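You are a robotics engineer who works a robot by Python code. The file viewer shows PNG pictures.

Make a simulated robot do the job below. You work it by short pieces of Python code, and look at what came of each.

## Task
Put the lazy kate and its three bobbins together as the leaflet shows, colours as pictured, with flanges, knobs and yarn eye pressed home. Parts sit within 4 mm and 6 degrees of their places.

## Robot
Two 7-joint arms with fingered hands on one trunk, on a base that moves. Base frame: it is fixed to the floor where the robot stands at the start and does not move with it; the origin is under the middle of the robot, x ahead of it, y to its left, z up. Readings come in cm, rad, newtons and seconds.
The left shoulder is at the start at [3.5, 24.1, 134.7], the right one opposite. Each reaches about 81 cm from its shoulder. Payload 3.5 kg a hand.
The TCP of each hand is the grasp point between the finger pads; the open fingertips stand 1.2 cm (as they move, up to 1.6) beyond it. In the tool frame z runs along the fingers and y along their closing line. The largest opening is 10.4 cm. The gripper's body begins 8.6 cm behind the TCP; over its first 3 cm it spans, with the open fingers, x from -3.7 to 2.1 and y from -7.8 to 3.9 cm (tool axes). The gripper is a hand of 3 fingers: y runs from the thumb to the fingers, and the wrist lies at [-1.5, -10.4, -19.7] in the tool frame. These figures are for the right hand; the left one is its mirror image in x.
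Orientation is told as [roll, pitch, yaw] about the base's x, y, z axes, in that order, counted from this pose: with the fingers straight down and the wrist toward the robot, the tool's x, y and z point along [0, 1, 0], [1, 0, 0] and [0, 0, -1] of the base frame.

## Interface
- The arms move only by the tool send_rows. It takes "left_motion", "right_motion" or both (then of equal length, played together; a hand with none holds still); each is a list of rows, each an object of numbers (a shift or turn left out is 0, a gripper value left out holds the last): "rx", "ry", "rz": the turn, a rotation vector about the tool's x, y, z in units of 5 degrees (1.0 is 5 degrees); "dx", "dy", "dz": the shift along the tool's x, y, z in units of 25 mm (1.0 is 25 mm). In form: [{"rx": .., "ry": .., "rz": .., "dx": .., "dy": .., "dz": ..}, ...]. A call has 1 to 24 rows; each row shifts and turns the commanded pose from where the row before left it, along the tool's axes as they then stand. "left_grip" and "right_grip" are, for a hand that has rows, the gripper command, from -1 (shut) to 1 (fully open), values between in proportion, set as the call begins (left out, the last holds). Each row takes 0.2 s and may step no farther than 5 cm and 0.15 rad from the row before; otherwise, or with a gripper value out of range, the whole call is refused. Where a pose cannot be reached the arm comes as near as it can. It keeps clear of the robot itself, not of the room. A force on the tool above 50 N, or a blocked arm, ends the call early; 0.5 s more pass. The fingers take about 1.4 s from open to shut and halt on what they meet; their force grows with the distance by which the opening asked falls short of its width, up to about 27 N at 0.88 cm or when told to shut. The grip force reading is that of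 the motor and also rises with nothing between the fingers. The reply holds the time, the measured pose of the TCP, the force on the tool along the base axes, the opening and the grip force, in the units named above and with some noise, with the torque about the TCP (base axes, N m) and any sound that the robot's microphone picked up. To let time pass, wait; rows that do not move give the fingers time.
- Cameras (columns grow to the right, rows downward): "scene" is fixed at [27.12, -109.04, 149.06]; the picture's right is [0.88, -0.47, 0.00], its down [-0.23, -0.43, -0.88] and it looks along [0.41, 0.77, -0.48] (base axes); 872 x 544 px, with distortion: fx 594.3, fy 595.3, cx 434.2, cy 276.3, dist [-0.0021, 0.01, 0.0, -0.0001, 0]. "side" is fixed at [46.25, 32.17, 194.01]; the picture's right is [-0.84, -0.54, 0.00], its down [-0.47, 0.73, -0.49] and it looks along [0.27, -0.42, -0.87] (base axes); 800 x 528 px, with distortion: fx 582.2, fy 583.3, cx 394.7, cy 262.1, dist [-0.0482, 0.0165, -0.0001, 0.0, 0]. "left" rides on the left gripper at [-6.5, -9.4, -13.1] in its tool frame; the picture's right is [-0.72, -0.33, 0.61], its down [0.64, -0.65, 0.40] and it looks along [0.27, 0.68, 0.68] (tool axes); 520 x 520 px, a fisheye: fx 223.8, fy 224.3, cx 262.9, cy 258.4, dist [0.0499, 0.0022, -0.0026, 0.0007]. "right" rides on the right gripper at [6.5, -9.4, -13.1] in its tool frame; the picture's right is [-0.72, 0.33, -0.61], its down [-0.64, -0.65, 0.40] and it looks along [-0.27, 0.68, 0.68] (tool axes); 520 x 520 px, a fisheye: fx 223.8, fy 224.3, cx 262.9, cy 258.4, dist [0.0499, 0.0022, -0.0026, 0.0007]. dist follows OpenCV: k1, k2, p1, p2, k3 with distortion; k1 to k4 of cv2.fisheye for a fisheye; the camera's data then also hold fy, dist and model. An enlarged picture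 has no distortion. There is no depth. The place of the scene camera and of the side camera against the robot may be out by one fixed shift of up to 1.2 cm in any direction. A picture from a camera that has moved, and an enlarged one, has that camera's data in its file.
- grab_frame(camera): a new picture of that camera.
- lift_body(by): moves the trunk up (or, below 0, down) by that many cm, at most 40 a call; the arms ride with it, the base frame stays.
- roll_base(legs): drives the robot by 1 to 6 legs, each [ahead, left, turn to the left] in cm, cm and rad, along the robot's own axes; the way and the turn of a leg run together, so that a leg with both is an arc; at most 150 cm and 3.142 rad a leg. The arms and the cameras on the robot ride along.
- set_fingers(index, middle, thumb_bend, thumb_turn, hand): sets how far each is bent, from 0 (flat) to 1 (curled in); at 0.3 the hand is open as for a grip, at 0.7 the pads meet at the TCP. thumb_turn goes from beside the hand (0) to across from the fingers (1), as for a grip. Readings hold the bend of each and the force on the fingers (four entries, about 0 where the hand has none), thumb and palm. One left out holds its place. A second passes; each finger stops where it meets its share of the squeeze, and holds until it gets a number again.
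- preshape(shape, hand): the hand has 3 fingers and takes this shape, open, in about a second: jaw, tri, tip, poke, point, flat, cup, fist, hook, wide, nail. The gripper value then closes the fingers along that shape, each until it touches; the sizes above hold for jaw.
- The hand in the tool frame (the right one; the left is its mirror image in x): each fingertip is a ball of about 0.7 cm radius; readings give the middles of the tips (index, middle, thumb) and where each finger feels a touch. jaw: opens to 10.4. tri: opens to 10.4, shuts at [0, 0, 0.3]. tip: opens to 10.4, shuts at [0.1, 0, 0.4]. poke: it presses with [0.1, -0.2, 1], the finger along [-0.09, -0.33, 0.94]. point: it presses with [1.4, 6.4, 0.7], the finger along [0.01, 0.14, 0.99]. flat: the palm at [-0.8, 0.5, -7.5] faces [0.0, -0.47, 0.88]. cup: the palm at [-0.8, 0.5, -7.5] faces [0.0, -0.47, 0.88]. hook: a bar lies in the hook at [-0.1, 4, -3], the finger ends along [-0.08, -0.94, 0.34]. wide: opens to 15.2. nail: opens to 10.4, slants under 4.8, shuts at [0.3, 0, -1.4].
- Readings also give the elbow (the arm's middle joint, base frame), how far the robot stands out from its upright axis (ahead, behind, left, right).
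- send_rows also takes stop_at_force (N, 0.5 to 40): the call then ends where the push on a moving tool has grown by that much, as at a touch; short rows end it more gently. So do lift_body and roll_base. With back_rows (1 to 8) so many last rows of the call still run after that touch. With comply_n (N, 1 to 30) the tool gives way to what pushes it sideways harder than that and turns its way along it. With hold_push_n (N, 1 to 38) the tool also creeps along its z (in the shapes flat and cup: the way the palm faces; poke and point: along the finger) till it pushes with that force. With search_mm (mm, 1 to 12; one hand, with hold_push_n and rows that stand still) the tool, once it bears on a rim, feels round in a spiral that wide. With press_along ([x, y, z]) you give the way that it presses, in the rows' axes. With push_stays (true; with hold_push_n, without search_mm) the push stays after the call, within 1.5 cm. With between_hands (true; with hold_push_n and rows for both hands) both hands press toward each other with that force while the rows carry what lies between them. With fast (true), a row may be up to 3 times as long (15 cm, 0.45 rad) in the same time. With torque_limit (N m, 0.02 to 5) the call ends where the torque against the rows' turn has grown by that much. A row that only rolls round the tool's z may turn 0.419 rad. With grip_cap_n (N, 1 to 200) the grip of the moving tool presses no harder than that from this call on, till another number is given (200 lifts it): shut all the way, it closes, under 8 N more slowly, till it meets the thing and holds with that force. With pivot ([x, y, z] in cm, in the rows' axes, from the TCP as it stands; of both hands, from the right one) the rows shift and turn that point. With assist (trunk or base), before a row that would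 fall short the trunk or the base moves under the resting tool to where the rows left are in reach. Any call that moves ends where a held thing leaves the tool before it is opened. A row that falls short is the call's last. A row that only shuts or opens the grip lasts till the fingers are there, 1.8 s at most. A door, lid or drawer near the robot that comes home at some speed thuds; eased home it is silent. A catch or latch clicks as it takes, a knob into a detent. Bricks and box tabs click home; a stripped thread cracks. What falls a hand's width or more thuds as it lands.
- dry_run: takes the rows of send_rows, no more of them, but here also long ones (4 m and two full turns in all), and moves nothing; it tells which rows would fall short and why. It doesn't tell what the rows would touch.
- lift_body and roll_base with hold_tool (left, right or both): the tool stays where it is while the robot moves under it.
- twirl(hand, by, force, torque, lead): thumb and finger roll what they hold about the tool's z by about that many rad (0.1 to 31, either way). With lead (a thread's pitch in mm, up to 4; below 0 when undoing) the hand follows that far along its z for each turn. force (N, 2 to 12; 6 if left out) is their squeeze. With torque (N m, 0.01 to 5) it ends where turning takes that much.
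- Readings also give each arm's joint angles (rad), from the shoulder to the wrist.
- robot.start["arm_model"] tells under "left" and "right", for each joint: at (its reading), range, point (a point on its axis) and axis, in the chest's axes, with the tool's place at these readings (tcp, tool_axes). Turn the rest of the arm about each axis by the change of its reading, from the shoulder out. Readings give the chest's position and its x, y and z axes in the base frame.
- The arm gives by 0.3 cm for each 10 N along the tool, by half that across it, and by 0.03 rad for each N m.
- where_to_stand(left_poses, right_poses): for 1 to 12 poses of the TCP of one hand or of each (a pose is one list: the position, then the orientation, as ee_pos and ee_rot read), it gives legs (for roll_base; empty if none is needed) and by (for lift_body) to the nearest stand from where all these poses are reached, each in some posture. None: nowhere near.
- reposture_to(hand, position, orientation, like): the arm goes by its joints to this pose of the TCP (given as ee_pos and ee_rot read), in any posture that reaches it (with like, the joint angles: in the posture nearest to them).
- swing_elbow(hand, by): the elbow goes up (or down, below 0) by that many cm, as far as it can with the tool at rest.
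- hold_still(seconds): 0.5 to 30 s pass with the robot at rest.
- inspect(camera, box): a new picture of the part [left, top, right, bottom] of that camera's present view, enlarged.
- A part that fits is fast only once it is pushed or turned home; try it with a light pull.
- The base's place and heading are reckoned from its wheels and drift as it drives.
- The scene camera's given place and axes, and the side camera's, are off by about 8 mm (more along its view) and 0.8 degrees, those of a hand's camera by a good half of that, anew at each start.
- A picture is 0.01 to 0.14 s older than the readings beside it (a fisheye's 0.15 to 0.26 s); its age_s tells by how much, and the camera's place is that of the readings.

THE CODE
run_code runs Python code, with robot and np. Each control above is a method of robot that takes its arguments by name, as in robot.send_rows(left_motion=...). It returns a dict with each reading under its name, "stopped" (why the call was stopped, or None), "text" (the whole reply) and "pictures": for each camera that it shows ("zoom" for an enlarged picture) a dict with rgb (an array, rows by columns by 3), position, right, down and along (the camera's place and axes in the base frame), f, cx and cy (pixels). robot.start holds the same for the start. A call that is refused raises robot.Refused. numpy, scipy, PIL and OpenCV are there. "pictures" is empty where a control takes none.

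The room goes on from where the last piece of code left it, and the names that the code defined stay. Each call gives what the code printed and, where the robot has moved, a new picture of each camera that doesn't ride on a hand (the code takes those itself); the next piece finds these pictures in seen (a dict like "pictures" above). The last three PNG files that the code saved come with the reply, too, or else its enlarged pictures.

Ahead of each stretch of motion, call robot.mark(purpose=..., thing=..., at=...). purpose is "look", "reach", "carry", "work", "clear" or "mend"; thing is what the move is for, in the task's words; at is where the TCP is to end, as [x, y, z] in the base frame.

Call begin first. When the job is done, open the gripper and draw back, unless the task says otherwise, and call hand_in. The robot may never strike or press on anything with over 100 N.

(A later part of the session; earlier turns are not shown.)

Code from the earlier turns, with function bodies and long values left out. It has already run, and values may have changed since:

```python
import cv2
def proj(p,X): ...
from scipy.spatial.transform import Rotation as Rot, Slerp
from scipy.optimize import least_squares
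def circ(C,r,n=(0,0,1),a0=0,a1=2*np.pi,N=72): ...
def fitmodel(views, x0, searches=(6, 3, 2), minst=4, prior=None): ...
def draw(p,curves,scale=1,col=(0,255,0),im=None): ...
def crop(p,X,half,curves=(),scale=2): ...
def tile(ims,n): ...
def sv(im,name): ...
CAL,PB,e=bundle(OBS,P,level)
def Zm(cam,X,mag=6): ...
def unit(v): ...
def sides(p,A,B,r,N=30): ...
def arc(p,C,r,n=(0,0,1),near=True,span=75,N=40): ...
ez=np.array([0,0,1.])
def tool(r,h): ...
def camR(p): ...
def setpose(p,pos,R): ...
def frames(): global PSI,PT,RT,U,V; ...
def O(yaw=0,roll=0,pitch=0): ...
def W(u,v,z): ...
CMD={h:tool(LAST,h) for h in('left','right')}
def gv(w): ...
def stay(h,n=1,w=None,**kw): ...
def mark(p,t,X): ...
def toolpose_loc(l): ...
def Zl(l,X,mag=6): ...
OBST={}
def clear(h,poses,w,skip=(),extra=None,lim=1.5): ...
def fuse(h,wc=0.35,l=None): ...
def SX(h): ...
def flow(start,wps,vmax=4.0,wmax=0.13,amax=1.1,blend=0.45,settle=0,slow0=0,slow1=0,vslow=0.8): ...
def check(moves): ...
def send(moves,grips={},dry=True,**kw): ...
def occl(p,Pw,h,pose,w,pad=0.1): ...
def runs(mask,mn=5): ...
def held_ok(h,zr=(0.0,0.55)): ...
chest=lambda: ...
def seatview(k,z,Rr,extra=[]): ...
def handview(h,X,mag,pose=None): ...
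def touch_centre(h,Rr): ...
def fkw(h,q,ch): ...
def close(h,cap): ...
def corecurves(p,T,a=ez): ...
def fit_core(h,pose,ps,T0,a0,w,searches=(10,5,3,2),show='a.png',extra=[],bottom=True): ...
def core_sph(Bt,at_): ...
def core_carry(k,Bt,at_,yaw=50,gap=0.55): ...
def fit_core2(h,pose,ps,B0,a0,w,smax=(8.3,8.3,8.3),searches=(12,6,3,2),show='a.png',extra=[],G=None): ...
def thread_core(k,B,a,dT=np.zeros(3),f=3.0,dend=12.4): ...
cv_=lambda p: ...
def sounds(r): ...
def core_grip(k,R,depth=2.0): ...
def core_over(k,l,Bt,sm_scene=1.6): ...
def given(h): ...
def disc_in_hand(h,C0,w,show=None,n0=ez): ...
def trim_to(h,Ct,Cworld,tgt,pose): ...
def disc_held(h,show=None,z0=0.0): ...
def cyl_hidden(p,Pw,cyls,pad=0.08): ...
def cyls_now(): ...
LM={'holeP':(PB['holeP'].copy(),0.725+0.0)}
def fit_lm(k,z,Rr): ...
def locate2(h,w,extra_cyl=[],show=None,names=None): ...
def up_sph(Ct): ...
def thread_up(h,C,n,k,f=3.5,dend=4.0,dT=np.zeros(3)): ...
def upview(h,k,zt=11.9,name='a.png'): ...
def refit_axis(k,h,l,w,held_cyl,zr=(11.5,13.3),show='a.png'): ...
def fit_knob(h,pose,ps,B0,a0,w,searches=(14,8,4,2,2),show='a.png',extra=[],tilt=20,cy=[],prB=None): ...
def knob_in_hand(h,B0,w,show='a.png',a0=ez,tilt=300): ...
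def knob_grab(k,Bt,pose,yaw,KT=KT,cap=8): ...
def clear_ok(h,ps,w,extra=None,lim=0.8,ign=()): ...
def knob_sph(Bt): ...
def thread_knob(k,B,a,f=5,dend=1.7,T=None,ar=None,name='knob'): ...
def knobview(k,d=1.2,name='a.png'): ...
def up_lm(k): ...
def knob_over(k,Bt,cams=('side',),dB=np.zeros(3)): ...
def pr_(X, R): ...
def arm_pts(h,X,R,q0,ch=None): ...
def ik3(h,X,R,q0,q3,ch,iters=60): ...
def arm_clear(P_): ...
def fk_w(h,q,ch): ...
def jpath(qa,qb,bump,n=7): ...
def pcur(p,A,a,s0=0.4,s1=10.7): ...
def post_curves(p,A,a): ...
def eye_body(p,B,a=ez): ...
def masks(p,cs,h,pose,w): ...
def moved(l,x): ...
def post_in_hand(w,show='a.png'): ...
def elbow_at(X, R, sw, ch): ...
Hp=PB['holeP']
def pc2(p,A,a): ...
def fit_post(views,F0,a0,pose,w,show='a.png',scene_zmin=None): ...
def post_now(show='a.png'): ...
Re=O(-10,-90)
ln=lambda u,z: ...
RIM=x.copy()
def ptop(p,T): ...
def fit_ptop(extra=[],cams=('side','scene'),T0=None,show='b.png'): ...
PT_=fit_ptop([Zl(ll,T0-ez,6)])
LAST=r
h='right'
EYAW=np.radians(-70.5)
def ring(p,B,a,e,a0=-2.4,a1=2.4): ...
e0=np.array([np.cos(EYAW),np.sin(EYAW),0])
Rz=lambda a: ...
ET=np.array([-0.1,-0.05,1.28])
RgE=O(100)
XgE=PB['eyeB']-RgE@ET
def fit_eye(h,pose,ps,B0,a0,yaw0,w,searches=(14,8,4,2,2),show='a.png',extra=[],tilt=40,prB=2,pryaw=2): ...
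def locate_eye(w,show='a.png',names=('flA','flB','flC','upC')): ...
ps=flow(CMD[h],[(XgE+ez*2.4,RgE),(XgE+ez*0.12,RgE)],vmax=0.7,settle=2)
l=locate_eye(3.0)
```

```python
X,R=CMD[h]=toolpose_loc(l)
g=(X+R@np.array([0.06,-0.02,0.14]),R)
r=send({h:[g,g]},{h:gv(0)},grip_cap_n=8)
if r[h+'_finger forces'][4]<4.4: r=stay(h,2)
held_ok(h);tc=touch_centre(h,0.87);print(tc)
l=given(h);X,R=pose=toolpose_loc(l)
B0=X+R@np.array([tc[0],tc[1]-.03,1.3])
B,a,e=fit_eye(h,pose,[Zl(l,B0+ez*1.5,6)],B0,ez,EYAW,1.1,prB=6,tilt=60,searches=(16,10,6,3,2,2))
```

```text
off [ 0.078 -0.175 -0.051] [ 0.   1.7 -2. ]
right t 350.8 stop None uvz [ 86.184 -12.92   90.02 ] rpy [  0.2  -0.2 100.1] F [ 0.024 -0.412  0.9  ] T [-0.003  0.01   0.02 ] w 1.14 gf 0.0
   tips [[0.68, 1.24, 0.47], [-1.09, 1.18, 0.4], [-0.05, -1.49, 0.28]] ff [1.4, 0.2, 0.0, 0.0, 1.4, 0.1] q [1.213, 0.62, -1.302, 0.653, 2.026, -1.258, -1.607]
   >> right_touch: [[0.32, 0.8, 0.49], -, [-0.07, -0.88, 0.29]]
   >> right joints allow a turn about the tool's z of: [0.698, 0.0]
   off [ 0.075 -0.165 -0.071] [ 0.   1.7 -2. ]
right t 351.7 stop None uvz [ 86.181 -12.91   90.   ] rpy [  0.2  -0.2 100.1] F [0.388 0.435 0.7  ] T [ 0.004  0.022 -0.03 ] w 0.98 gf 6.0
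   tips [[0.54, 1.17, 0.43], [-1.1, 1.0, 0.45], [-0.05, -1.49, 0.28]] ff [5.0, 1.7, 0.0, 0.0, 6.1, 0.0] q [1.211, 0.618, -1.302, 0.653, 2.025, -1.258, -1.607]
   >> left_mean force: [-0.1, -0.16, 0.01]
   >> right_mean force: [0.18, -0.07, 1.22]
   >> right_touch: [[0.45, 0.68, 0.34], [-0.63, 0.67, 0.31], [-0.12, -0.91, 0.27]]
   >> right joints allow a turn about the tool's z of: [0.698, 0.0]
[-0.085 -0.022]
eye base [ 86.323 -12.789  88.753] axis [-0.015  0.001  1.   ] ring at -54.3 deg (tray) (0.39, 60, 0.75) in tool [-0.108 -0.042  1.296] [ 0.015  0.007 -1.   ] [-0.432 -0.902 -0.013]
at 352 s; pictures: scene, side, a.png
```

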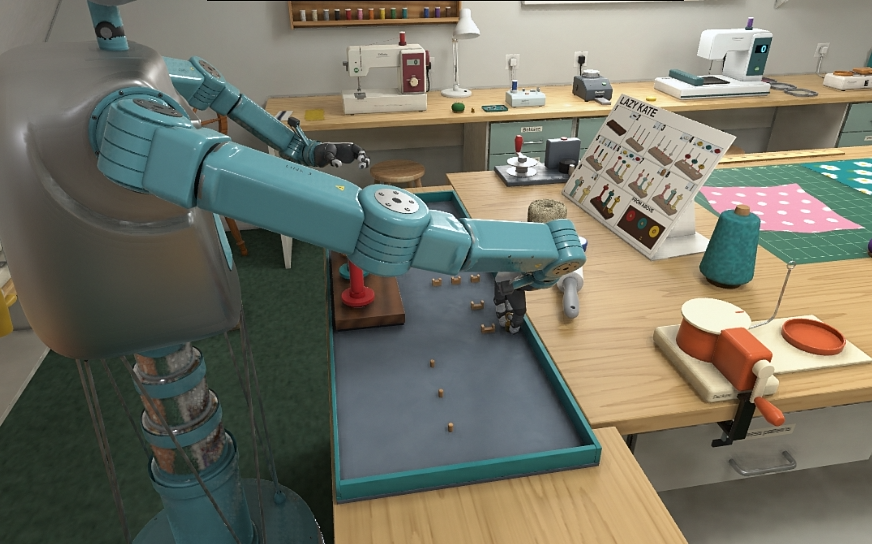

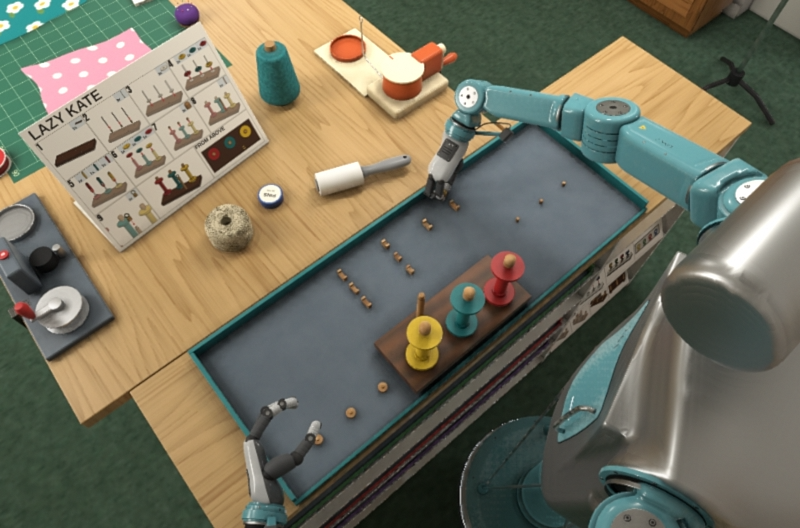

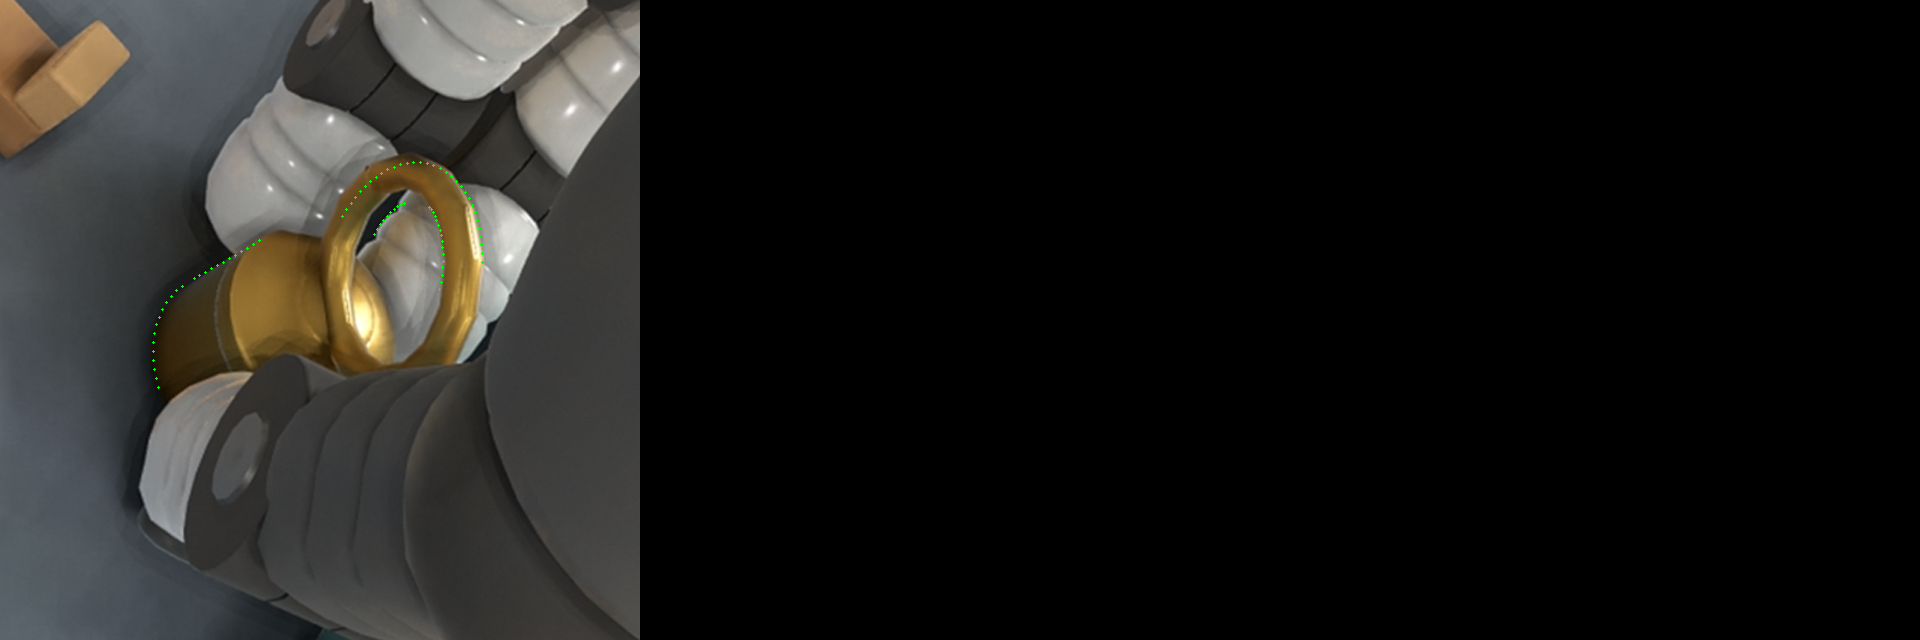

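```python
OBST.pop('eye');OBST['post']=('holeP',0.7,0,10.06)
fuse(h);X0,R0=CMD[h];p0=RT.T@X0
Bt=np.array([-0.1,-0.04,1.28])
Rt=O(64);Xh=PT_+ez*0.5-Rt@Bt;ph=RT.T@Xh
wps=[(W(p0[0]-.3,p0[1],p0[2]+7),R0),(W(75,1,106),O(78)),(W(ph[0]+.4,ph[1]-.3,ph[2]+2.2),Rt),(Xh,Rt)]
ps=flow(CMD[h],wps,vmax=3.8,settle=2,slow0=1.5,slow1=0.8)
eye_sph=np.array([np.r_[Bt-[0,0,.9],.9],np.r_[Bt-[0,0,2.5],1.04]])
print(len(ps));clear_ok(h,ps,1.0,extra=eye_sph,ign=('floor','post','farrim'))
mark('carry','yarn eye',Xh)
r=send({h:ps}); print(r['stopped'],sounds(r));held_ok(h)
l=locate2(h,1.0,names=['flA','flB','flC','upA','upB','upC']);X,R=pose=toolpose_loc(l)
tc=touch_centre(h,0.87);print(tc)
B0=X+R@np.array([tc[0],tc[1]-.03,1.3]);et=R@np.array([-0.44,-0.9,0])
ps_=[Zl(l,B0+ez*1.0,6),Zm('side',B0+ez),Zm('scene',B0+ez)]
lL=given('left');pL=Zl(lL,B0+ez,6)
ims=[]
for p in ps_+[pL]:
    hp=np.linalg.norm(np.diff(proj(p,[B0,B0+p['right']]),axis=0))*3.2
    ims.append(cv2.resize(crop(p,B0+ez*.9,hp,[c[::2] for c in eye_body(p,B0)+ring(p,B0,ez,unit(et))+ptop(p,PT_)],360/hp),(720,720)))
sv(tile(ims,2),'a.png')
```

```text
20
clearance right {'post': (0.5, 19, [-0.1, -0.0, 0.4]), 'floor': (0.24, 0, [-0.1, -0.0, 0.4]), 'farrim': (0.49, 0, [-1.1, 1.3, 0.4])}
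   off [ 0.254  0.039 -0.154] [-1.8 -3.6  0. ]
right t 355.8 stop None uvz [ 66.328  11.646 103.37 ] rpy [-0.2  0.  64. ] F [-0.066 -0.125  0.8  ] T [-0.003  0.01   0.02 ] w 0.93 gf 7.6
   tips [[0.68, 0.95, 0.38], [-1.05, 0.98, 0.27], [0.12, -1.42, 0.24]] ff [7.3, 2.4, 0.0, 0.0, 7.8, 0.0] q [1.494, 0.538, -1.567, 1.979, 0.988, -1.058, 0.768]
   >> left_mean force: [-0.34, -0.06, -0.2]
   >> right_mean force: [-0.08, 0.29, -0.32]
   >> right_touch: [[0.44, 0.68, 0.25], [-0.65, 0.66, 0.24], [0.09, -0.91, 0.31]]
   >> right joints allow a turn about the tool's z of: [2.443, -3.142]
None []
locate2 4 (0.29, 366, 0.85) shift [-0.055  0.026  0.24 ] [-1.1 -0.1 -1.4] TCP [ 66.164  11.734 103.45 ] minus reading [-0.164  0.088  0.08 ] minus CMD [ 0.09   0.126 -0.074]
[-0.086 -0.03 ]
at 356 s; pictures: scene, side, a.png
```

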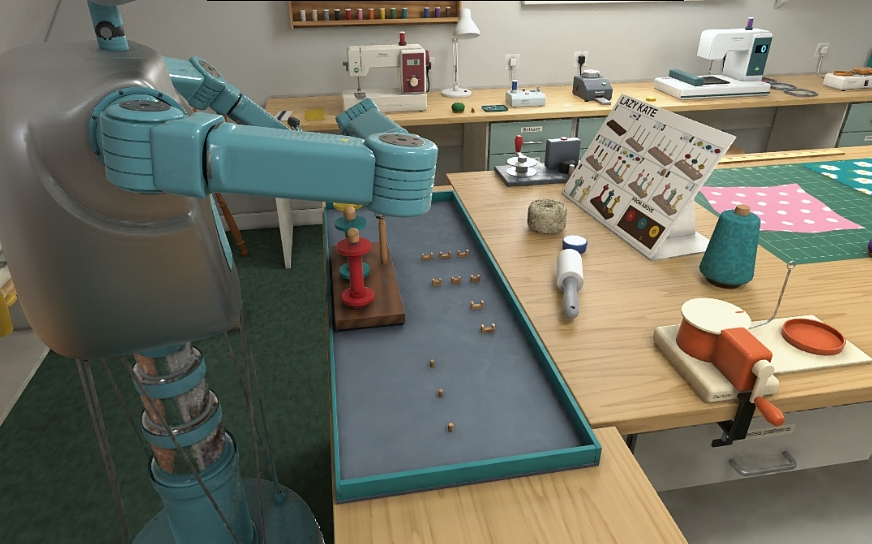

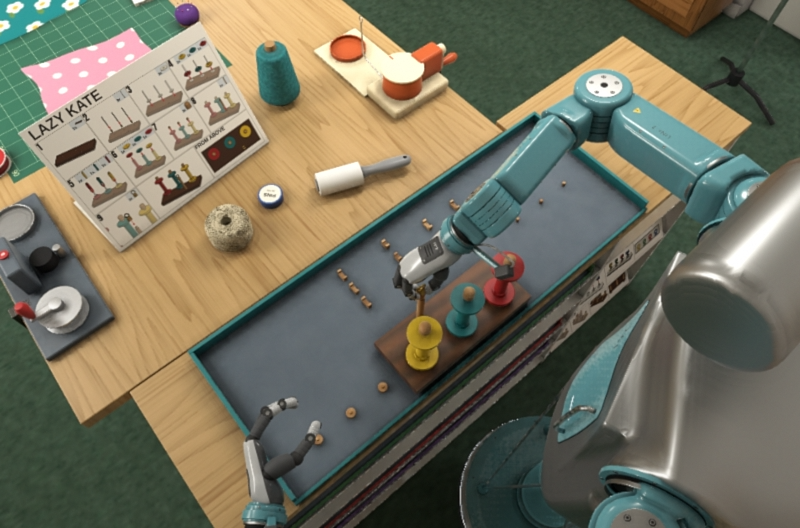

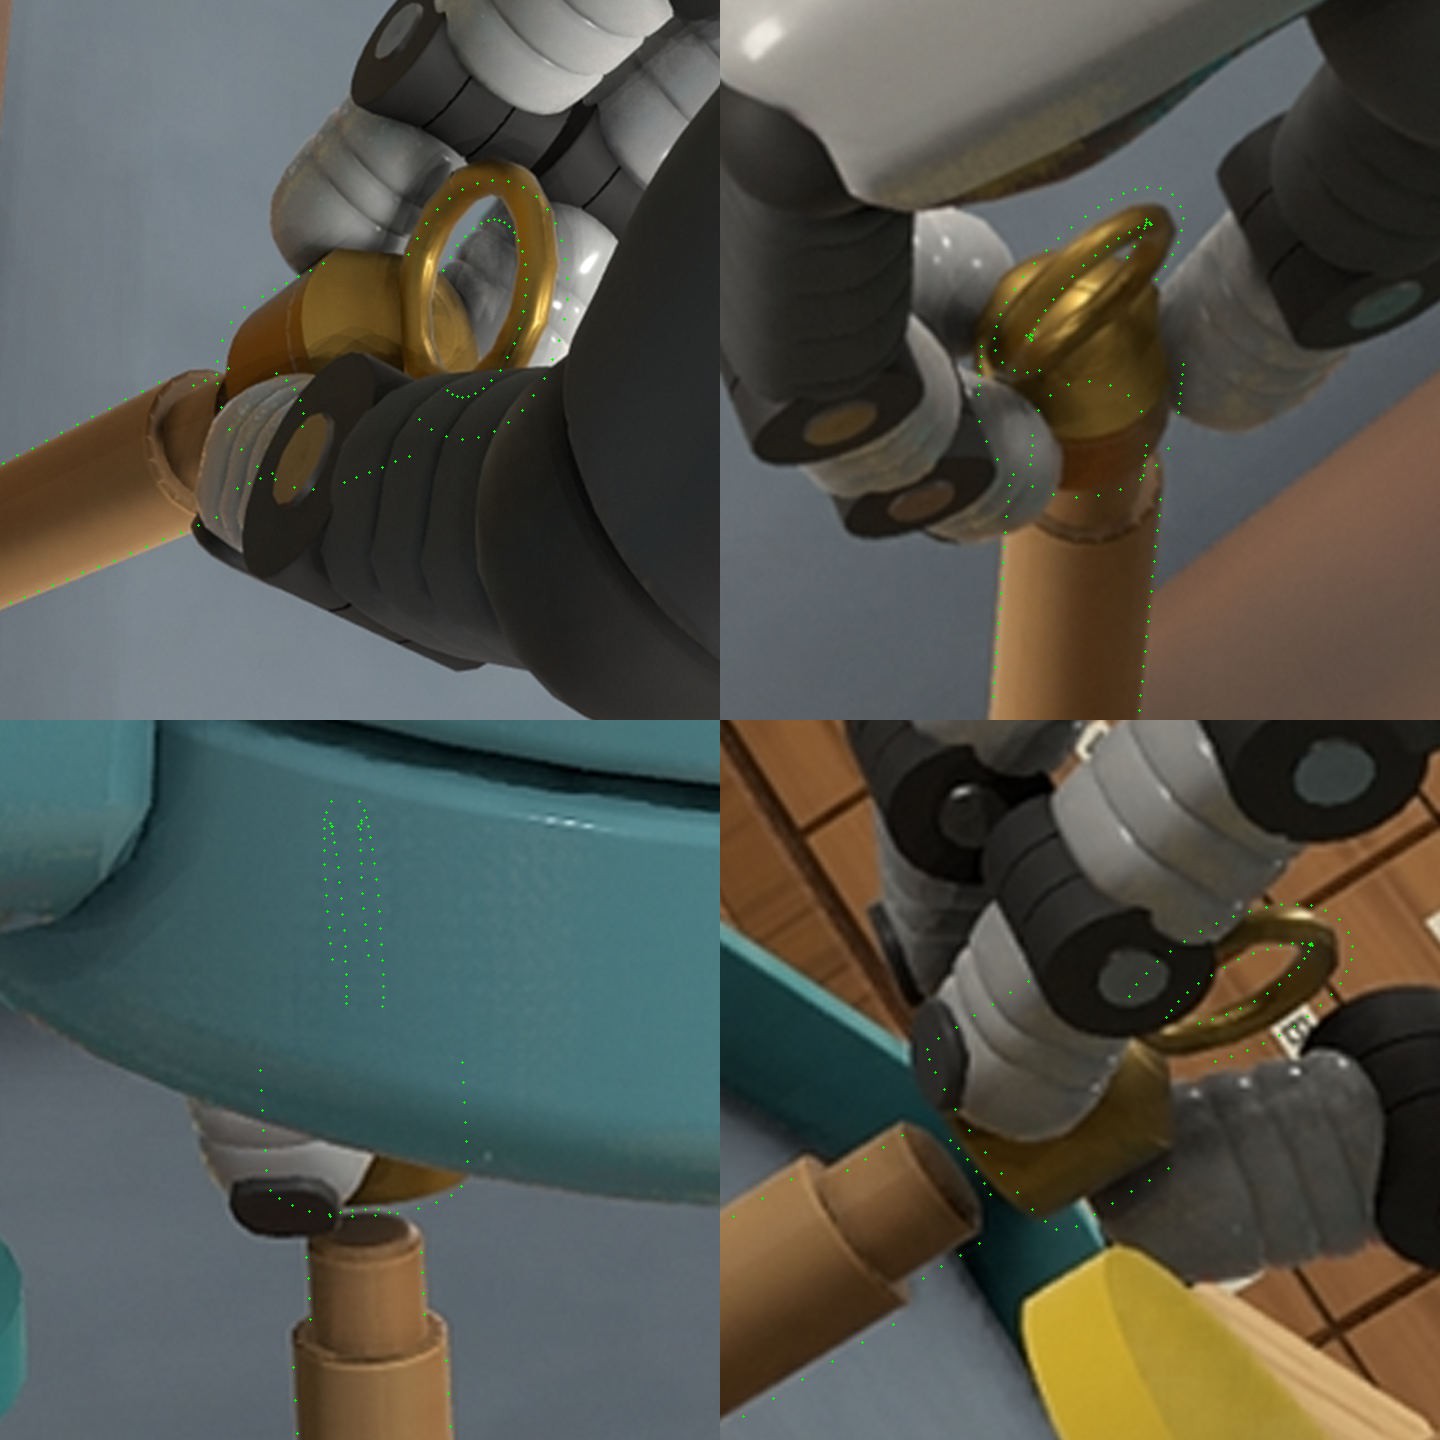

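```python
def gold(p):
    im=p['rgb'].astype(float);g=(im[...,0]-im[...,2])/(im.sum(2)+25)
    q=dict(p);q['rgb']=np.repeat((np.clip(g/0.22,0,1)*200).astype(np.uint8)[...,None],3,2)
    for k in list(q):
        if k.startswith('_') or k in('sm','blur','gray'): q.pop(k)
    return q
print(ps_[0].keys())
# left camera: align on the post
cs=ptop(pL,PT_)
x,q=fitmodel([(pL,lambda x:[c+x[0]*pL['right']+x[1]*pL['down'] for c in cs])],np.zeros(2),searches=(14,8,4,2),minst=2.5);print(x,q)
pL2=setpose(pL,pL['position']-x[0]*pL['right']-x[1]*pL['down'],camR(pL))
ims=[]
for p in [gold(ps_[0]),gold(ps_[1]),pL2]:
    hp=np.linalg.norm(np.diff(proj(p,[B0,B0+p['right']]),axis=0))*3.2
    ims.append(cv2.resize(crop(p,B0+ez*.9,hp,[c[::2] for c in ptop(p,PT_)],320/hp),(640,640)))
sv(tile(ims,3),'a.png')
```

```text
dict_keys(['position', 'right', 'down', 'along', 'f', 'cx', 'cy', 'age_s', 'rgb', 'raw', 'cam'])
[-0.02  -0.114] (0.31, 87, 0.93)
at 356 s; pictures: a.png
```

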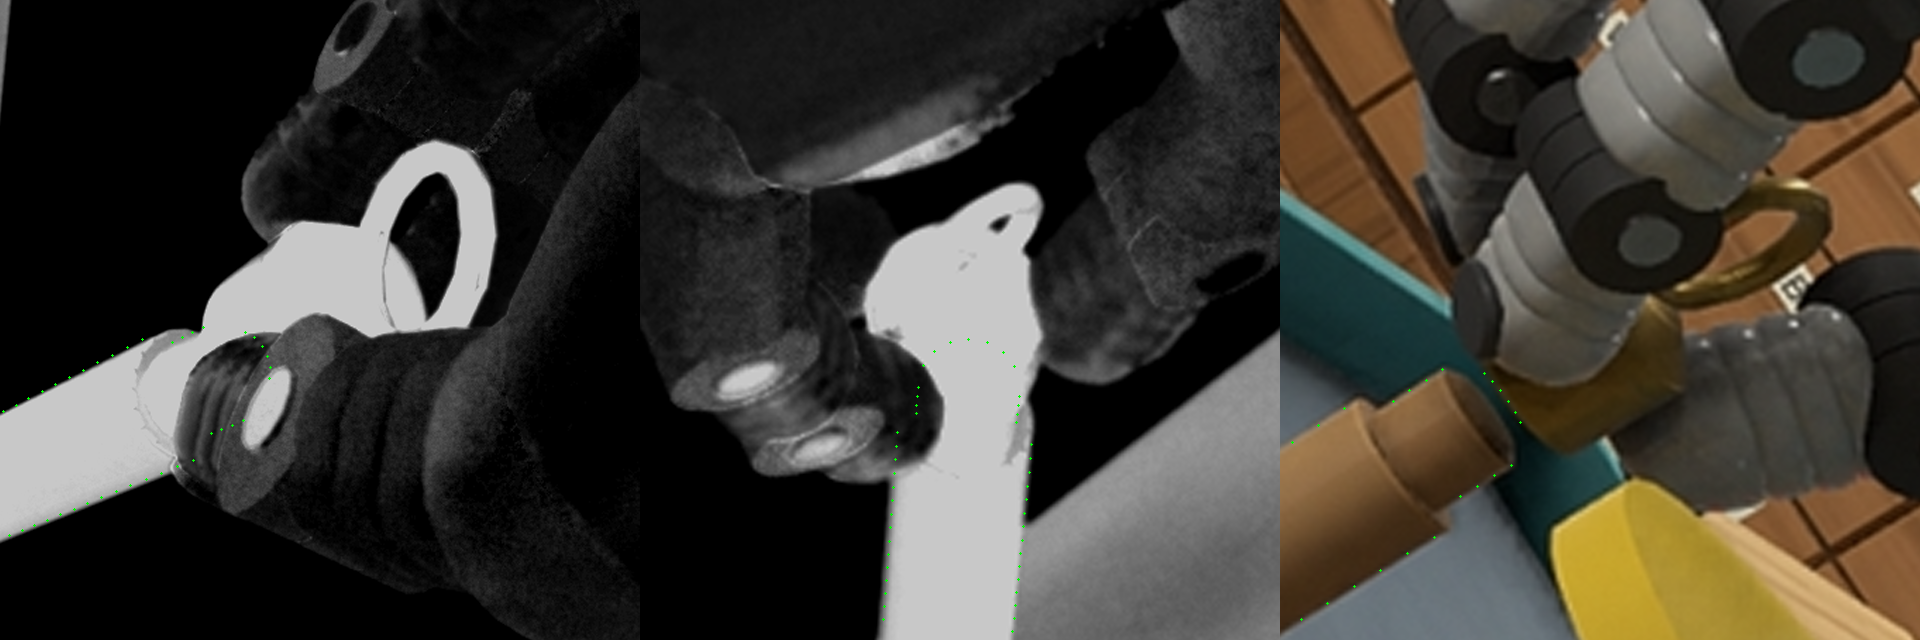

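```python
import inspect as _i
print(RT.T@PT_, RT.T@B0, RT.T@pose[0], RT.T@CMD['right'][0])
ims=[]
a0=ez.copy(); e0=unit(et)
for p in list(ps_)+[pL2]:
    hp=np.linalg.norm(np.diff(proj(p,[B0,B0+p['right']]),axis=0))*3.0
    ims.append(cv2.resize(crop(p,B0+ez*1.0,hp,[],320/hp),(640,640)))
sv(tile(ims,2),'a.png')
ims=[]
for p in list(ps_)+[pL2]:
    hp=np.linalg.norm(np.diff(proj(p,[B0,B0+p['right']]),axis=0))*3.0
    cur=eye_body(p,B0)+ring(p,B0,ez,e0)+ptop(p,PT_) if False else eye_body(p,B0)+ring(p,B0,ez,e0)
    ims.append(cv2.resize(crop(p,B0+ez*1.0,hp,cur,320/hp),(640,640)))
sv(tile(ims,2),'b.png')
```

```text
[ 66.147  11.528 101.744] [ 66.218  11.639 102.151] [ 66.164  11.734 103.45 ] [ 66.074  11.608 103.524]
at 356 s; pictures: a.png, b.png
```

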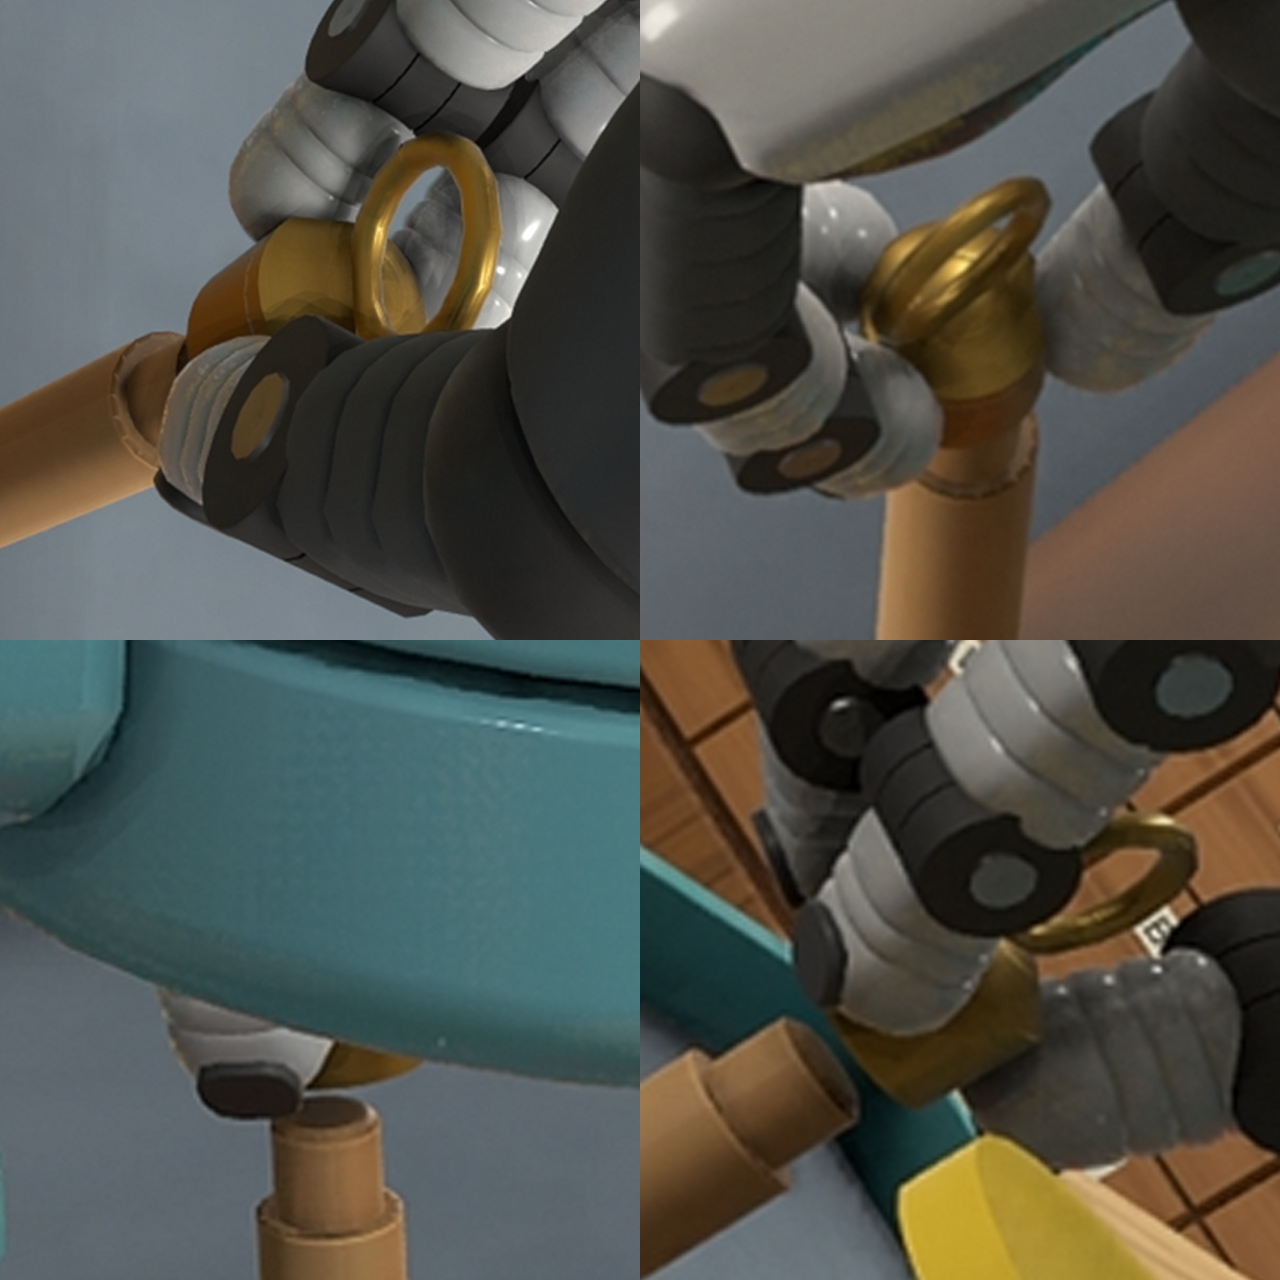

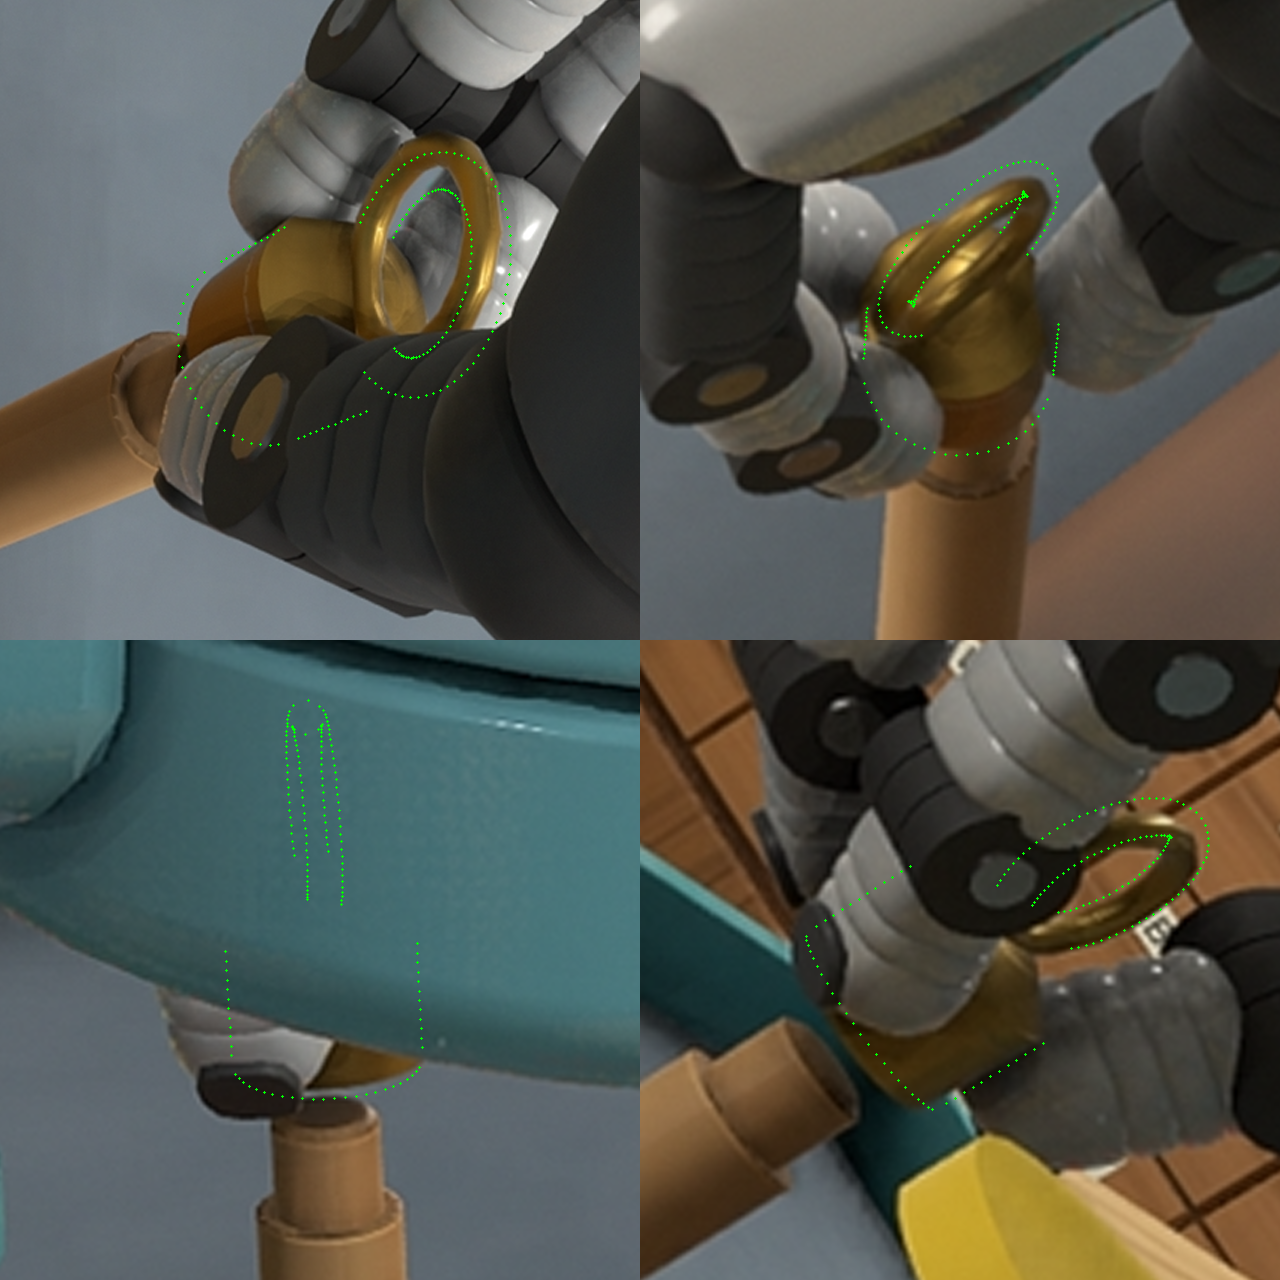

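```python
VW=list(ps_)+[pL2]
CR=[]
def crop2(p,X,hcm,size=900,curves=()):
    hp=np.linalg.norm(np.diff(proj(p,[X,X+p['right']]),axis=0))*hcm
    c=proj(p,[X])[0]; s=size/(2*hp)
    M=np.array([[s,0,size/2-s*c[0]],[0,s,size/2-s*c[1]]])
    im=cv2.warpAffine(p['rgb'],M,(size,size),flags=cv2.INTER_CUBIC)
    for cv_ in curves:
        for u,v in proj(p,cv_)*s+M[:,2]:
            if np.isfinite(u) and abs(u)<5000 and abs(v)<5000: cv2.circle(im,(int(round(u)),int(round(v))),1,(0,255,0),-1)
    return im,M
ims=[]
for p in VW:
    a=ez;A=PT_-a*11.9
    cur=sides(p,A+a*8,A+a*10.8,.685,30)+sides(p,A+a*10.9,A+a*11.8,.51,12)+[circ(A+a*10.8,.685)]+[circ(PT_-a*.1,.51)]
    im,M=crop2(p,PT_+ez*.8,2.8,700,cur);ims.append(im)
sv(tile(ims,2),'a.png')
```

```text
at 356 s; pictures: a.png
```

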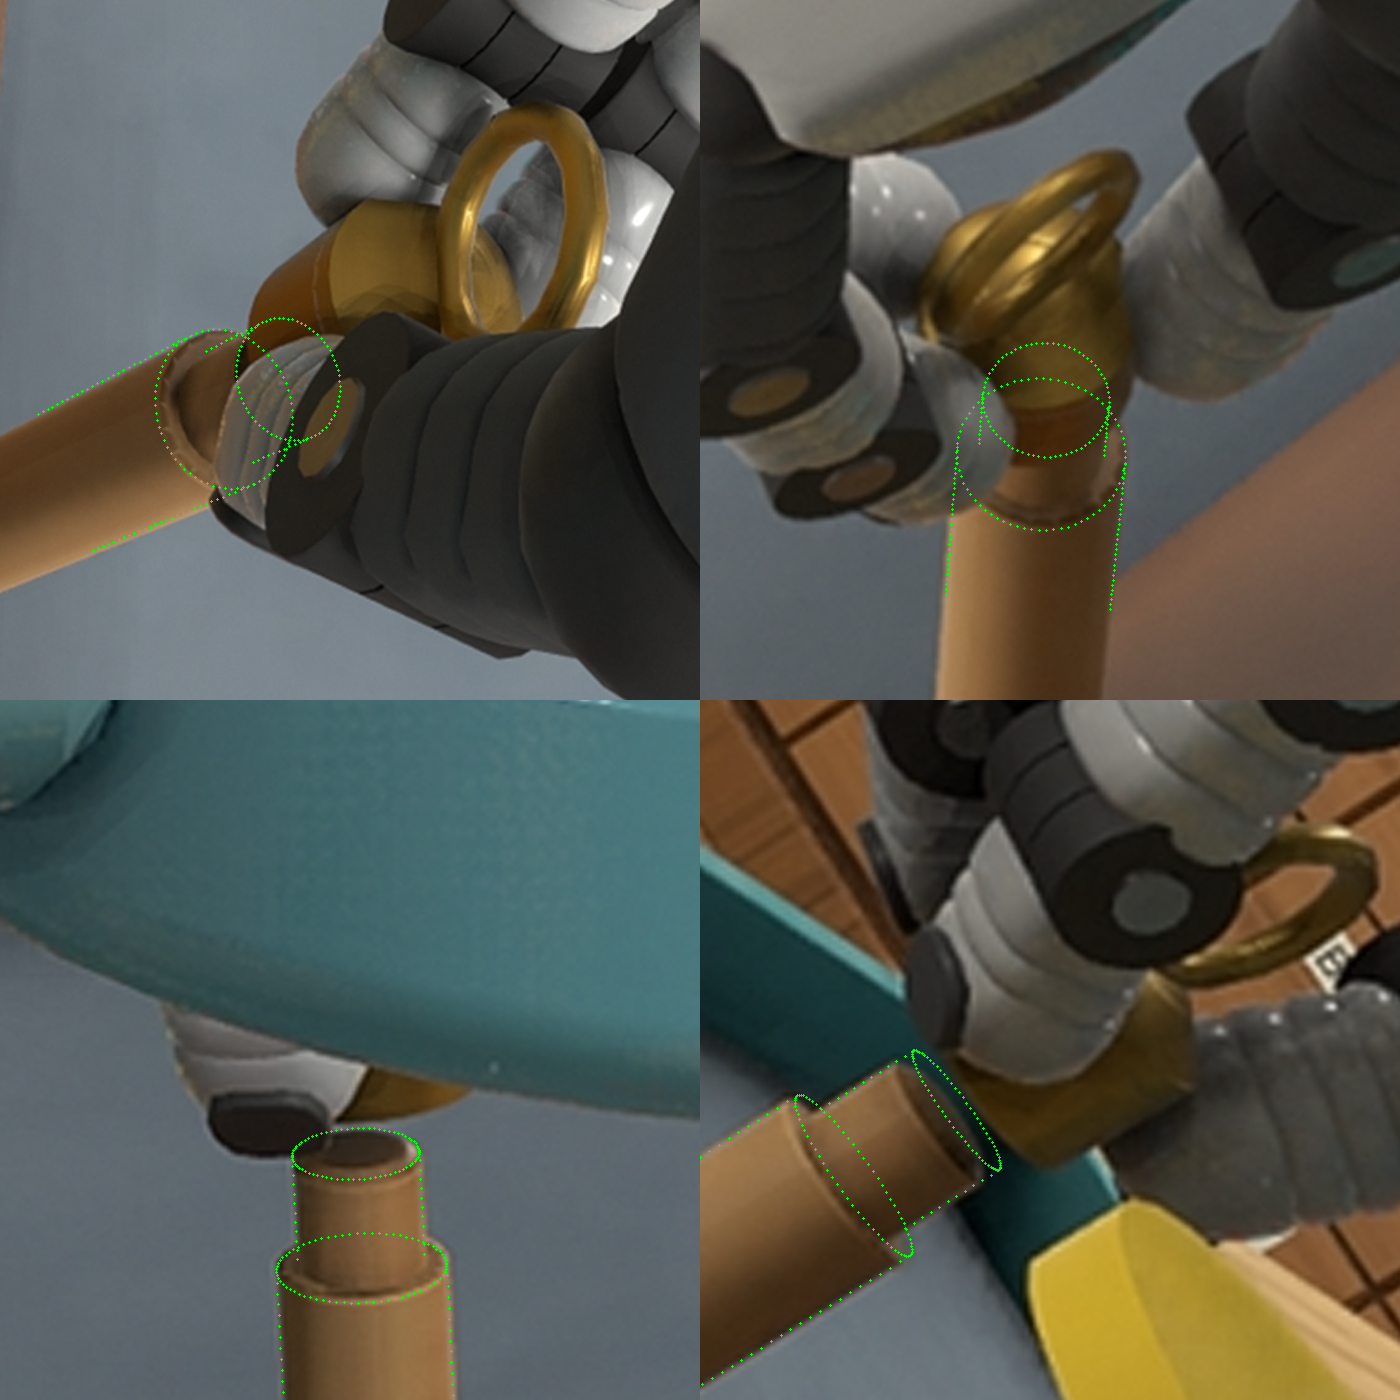

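```python
Ms=[crop2(p,PT_+ez*.8,2.8,700)[1] for p in VW]
def un(i,pts): M=Ms[i];return (np.array(pts,float)-M[:,2])/M[0,0]
PTS={0:{'ring':[(440,235),(446,190),(462,152),(490,120),(520,105),(548,103),(575,115),(598,145),(608,200),(607,245),(598,285),(580,320),(443,300),(476,240),(482,195),(500,160),(525,141),(548,143),(562,170),(566,215),(560,255),(545,290),(522,320),(477,290)],
        'side':[(285,260),(300,248),(330,226),(355,207)],'base':[(249,325),(253,300),(265,280)]},
     1:{'ring':[(400,150),(428,158),(440,180),(432,210),(360,165),(320,195),(222,320),(228,342)],'side':[(433,340),(431,365)],'base':[(424,400),(412,422),(390,445),(350,462),(315,467)]},
     2:{'base':[(340,419),(380,420),(420,414),(450,404),(470,391)]},
     3:{'ring':[(610,126),(650,132),(675,160),(675,195),(645,232),(600,262),(540,283),(590,163),(625,165),(615,210),(575,235),(525,255)],'side':[(360,461),(385,449),(410,436)],'base':[(272,388),(300,425),(325,452)]}}
def ring2(p,B,a,e,hc,Rr,rt,N=200,a0=-np.pi,a1=np.pi):
    t=np.linspace(a0,a1,N);C=B+a*hc
    c=C+Rr*(np.outer(np.sin(t),e)+np.outer(np.cos(t),a));tg=np.outer(np.cos(t),e)-np.outer(np.sin(t),a)
    n=np.cross(tg,p['position']-c);n/=np.linalg.norm(n,axis=1)[:,None]
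    return [c+rt*n,c-rt*n]
def ax_(x):
    a=unit(ez+x[3]*U+x[4]*V);e=np.array([np.cos(x[5]),np.sin(x[5]),0]);return x[:3],a,unit(e-a*(e@a))
def crv(x,i):
    p=VW[i];B,a,e=ax_(x);B=B+(ez*x[10] if i==3 else 0)
    return {'ring':ring2(p,B,a,e,x[6],x[7],x[8]),'side':sides(p,B,B+a*1.3,x[9],60),'base':[circ(B,x[9],a,N=300)] if i!=2 else [arc(p,B,x[9],a,span=90,N=150)]}
def dseg(q,uv):
    A=uv[:-1];D=uv[1:]-A;t=np.clip(((q-A)*D).sum(1)/np.maximum((D*D).sum(1),1e-9),0,1);return np.min(np.linalg.norm(A+D*t[:,None]-q,axis=1))
def res(x):
    R=[]
    for i,d in PTS.items():
        cs=crv(x,i)
        for k,pts in d.items():
            uvs=[proj(VW[i],c) for c in cs[k]]
            R+=[min(dseg(q,uv) for uv in uvs)*Ms[i][0,0] for q in un(i,pts)]
    return np.r_[R,(x[6]-2.5)*20,(x[7]-.88)*50,(x[8]-.16)*50,(x[9]-.89)*50,(x[10]+.2)*60]
x0=np.r_[B0,0,0,np.arctan2(et[1],et[0]),2.5,.88,.16,.89,-.2]
best=None
for tr in range(8):
    xs=x0.copy()
    if tr: xs[:6]+=np.random.randn(6)*[.08,.08,.08,.05,.05,.1]
    s=least_squares(res,xs,loss='soft_l1',f_scale=2)
    if best is None or s.cost<best.cost: best=s
    print(round(s.cost,1),end=' ')
xe=best.x;B,a,e=ax_(xe);print('\nB-PT',RT.T@(B-PT_),'a',RT.T@a,'ring',np.degrees(np.arctan2((RT.T@e)[1],(RT.T@e)[0])),xe[6:],np.median(np.abs(best.fun)))
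ims=[crop2(p,PT_+ez*.8,2.8,700,[c[::3] for v in crv(xe,i).values() for c in v])[0] for i,p in enumerate(VW)]
sv(tile(ims,2),'a.png')
```

```text
223.3 223.3 223.3 858.0 223.3 858.0 223.3 223.3 
B-PT [0.188 0.126 0.475] a [-0.07   0.058  0.996] ring -91.92198047282672 [ 2.464  0.911  0.146  0.895 -0.174] 1.6214218191977918
at 356 s; pictures: a.png
```

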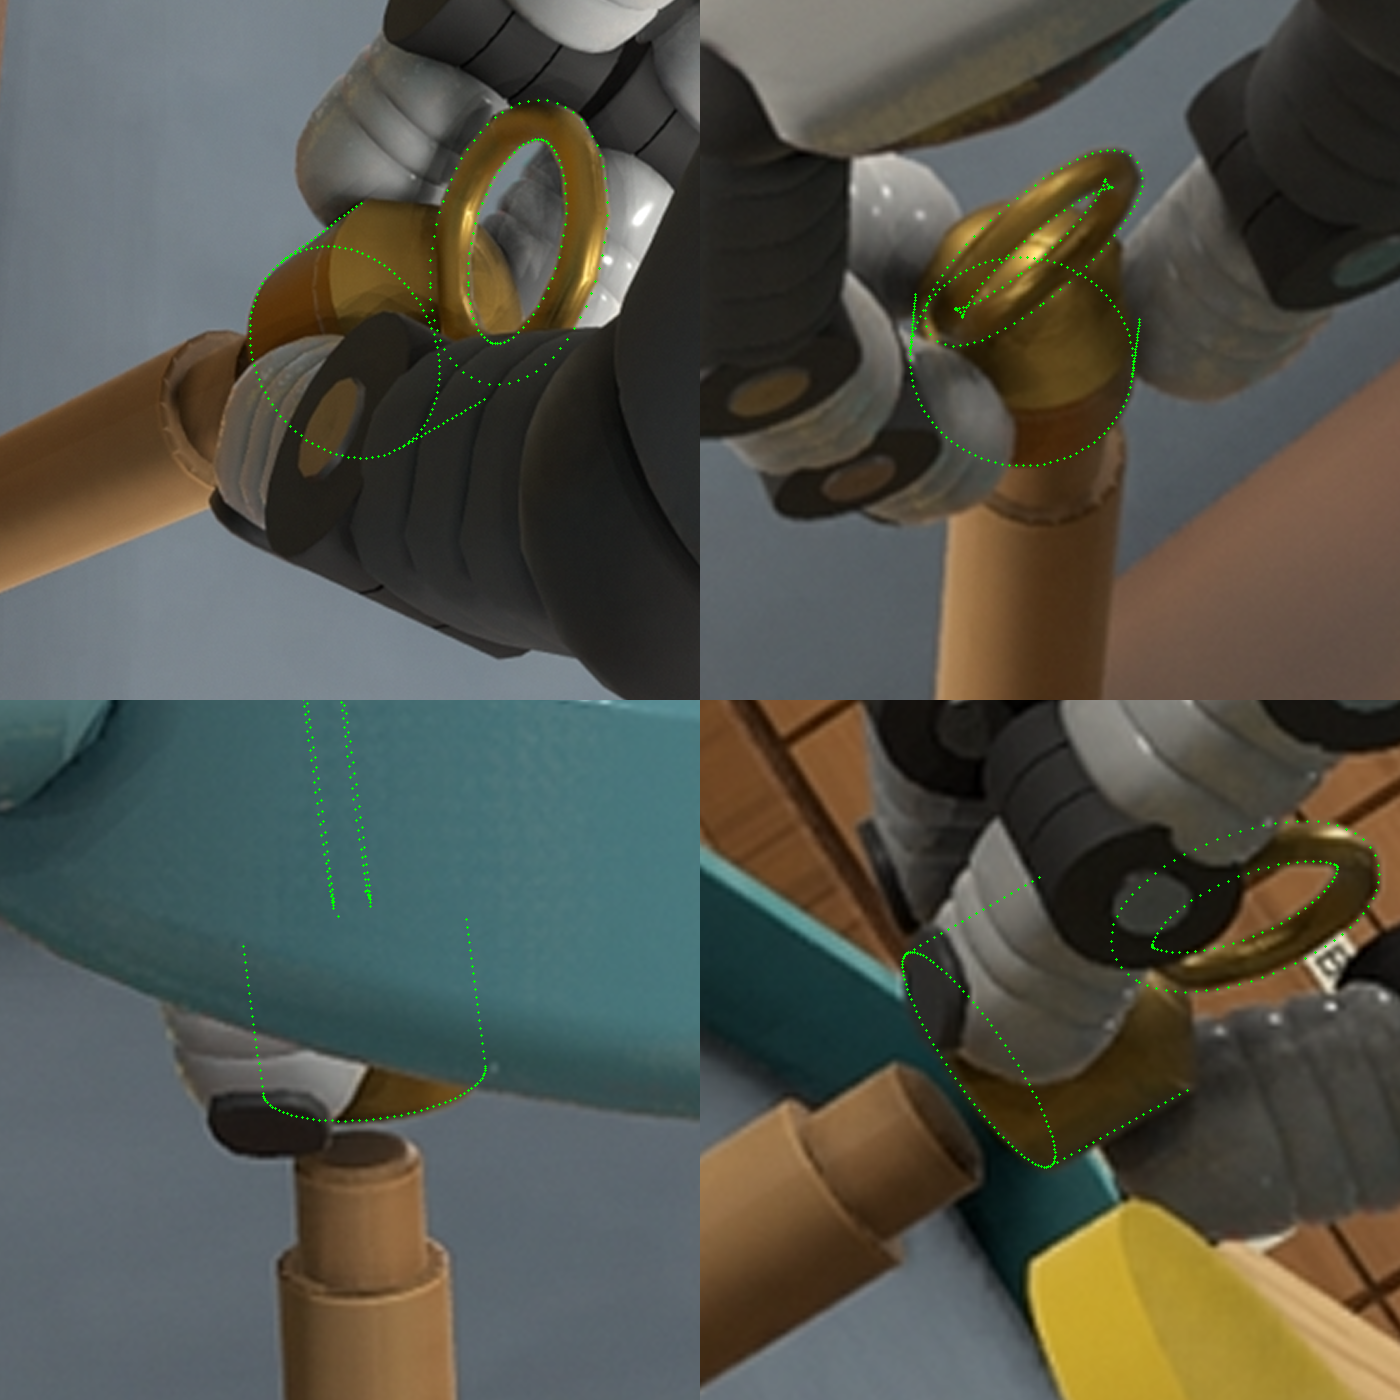

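```python
def near_runs(i,cs,pts,rad=28):
    q=un(i,pts);out=[]
    for j,c in enumerate(cs):
        uv=proj(VW[i],c);d=np.min(np.linalg.norm(uv[:,None]-q[None],axis=2),axis=1)*Ms[i][0,0]
        st=np.linalg.norm(np.gradient(uv,axis=0),axis=1)
        m=(d<rad)&(st>0.4*st.max())
        out+=[(j,r_) for r_ in runs(m)]
    return out
def refine_eye(x,usegold=(0,1),searches=(4,3,2)):
    vs=[]
    for i,d in PTS.items():
        cs=crv(x,i);sel=[(k,j,r_) for k,pts in d.items() for j,r_ in near_runs(i,cs[k],pts,rad=22 if k=='ring' else 14)]
        p=gold(VW[i]) if i in usegold else VW[i]
        vs.append((p,lambda x,i=i,sel=sel:(lambda cs:[cs[k][j][r_] for k,j,r_ in sel])(crv(x,i))))
    x,q=fitmodel(vs,x,searches=searches,minst=2.0,prior=lambda x:[(x[6]-2.5)*10,(x[7]-.88)*20,(x[8]-.16)*20,(x[9]-.89)*20,(x[10]+.2)*30])
    B,a,e=ax_(x);print('B-PT',RT.T@(B-PT_),'a',RT.T@a,'ring %.1f'%np.degrees(np.arctan2((RT.T@e)[1],(RT.T@e)[0])),x[6:],q)
    return x,vs
xr,vs=refine_eye(xe); xr2,vs2=refine_eye(xe,usegold=()); xr3,vs3=refine_eye(xe,searches=(7,4,3,2))
ims=[crop2(p,PT_+ez*.8,2.8,700,[c[::2] for c in vs[i][1](xr)])[0] for i,p in enumerate(VW)]
sv(tile(ims,2),'a.png')
```

```text
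B-PT [0.146 0.1   0.426] a [-0.058  0.071  0.996] ring -90.7 [ 2.539  0.872  0.149  0.848 -0.154] (0.29, 724, 0.85)
B-PT [0.176 0.086 0.457] a [-0.071  0.074  0.995] ring -90.4 [ 2.523  0.877  0.149  0.895 -0.168] (0.24, 736, 0.89)
B-PT [0.146 0.099 0.426] a [-0.058  0.071  0.996] ring -90.8 [ 2.536  0.873  0.149  0.849 -0.154] (0.28, 722, 0.85)
at 356 s; pictures: a.png
```

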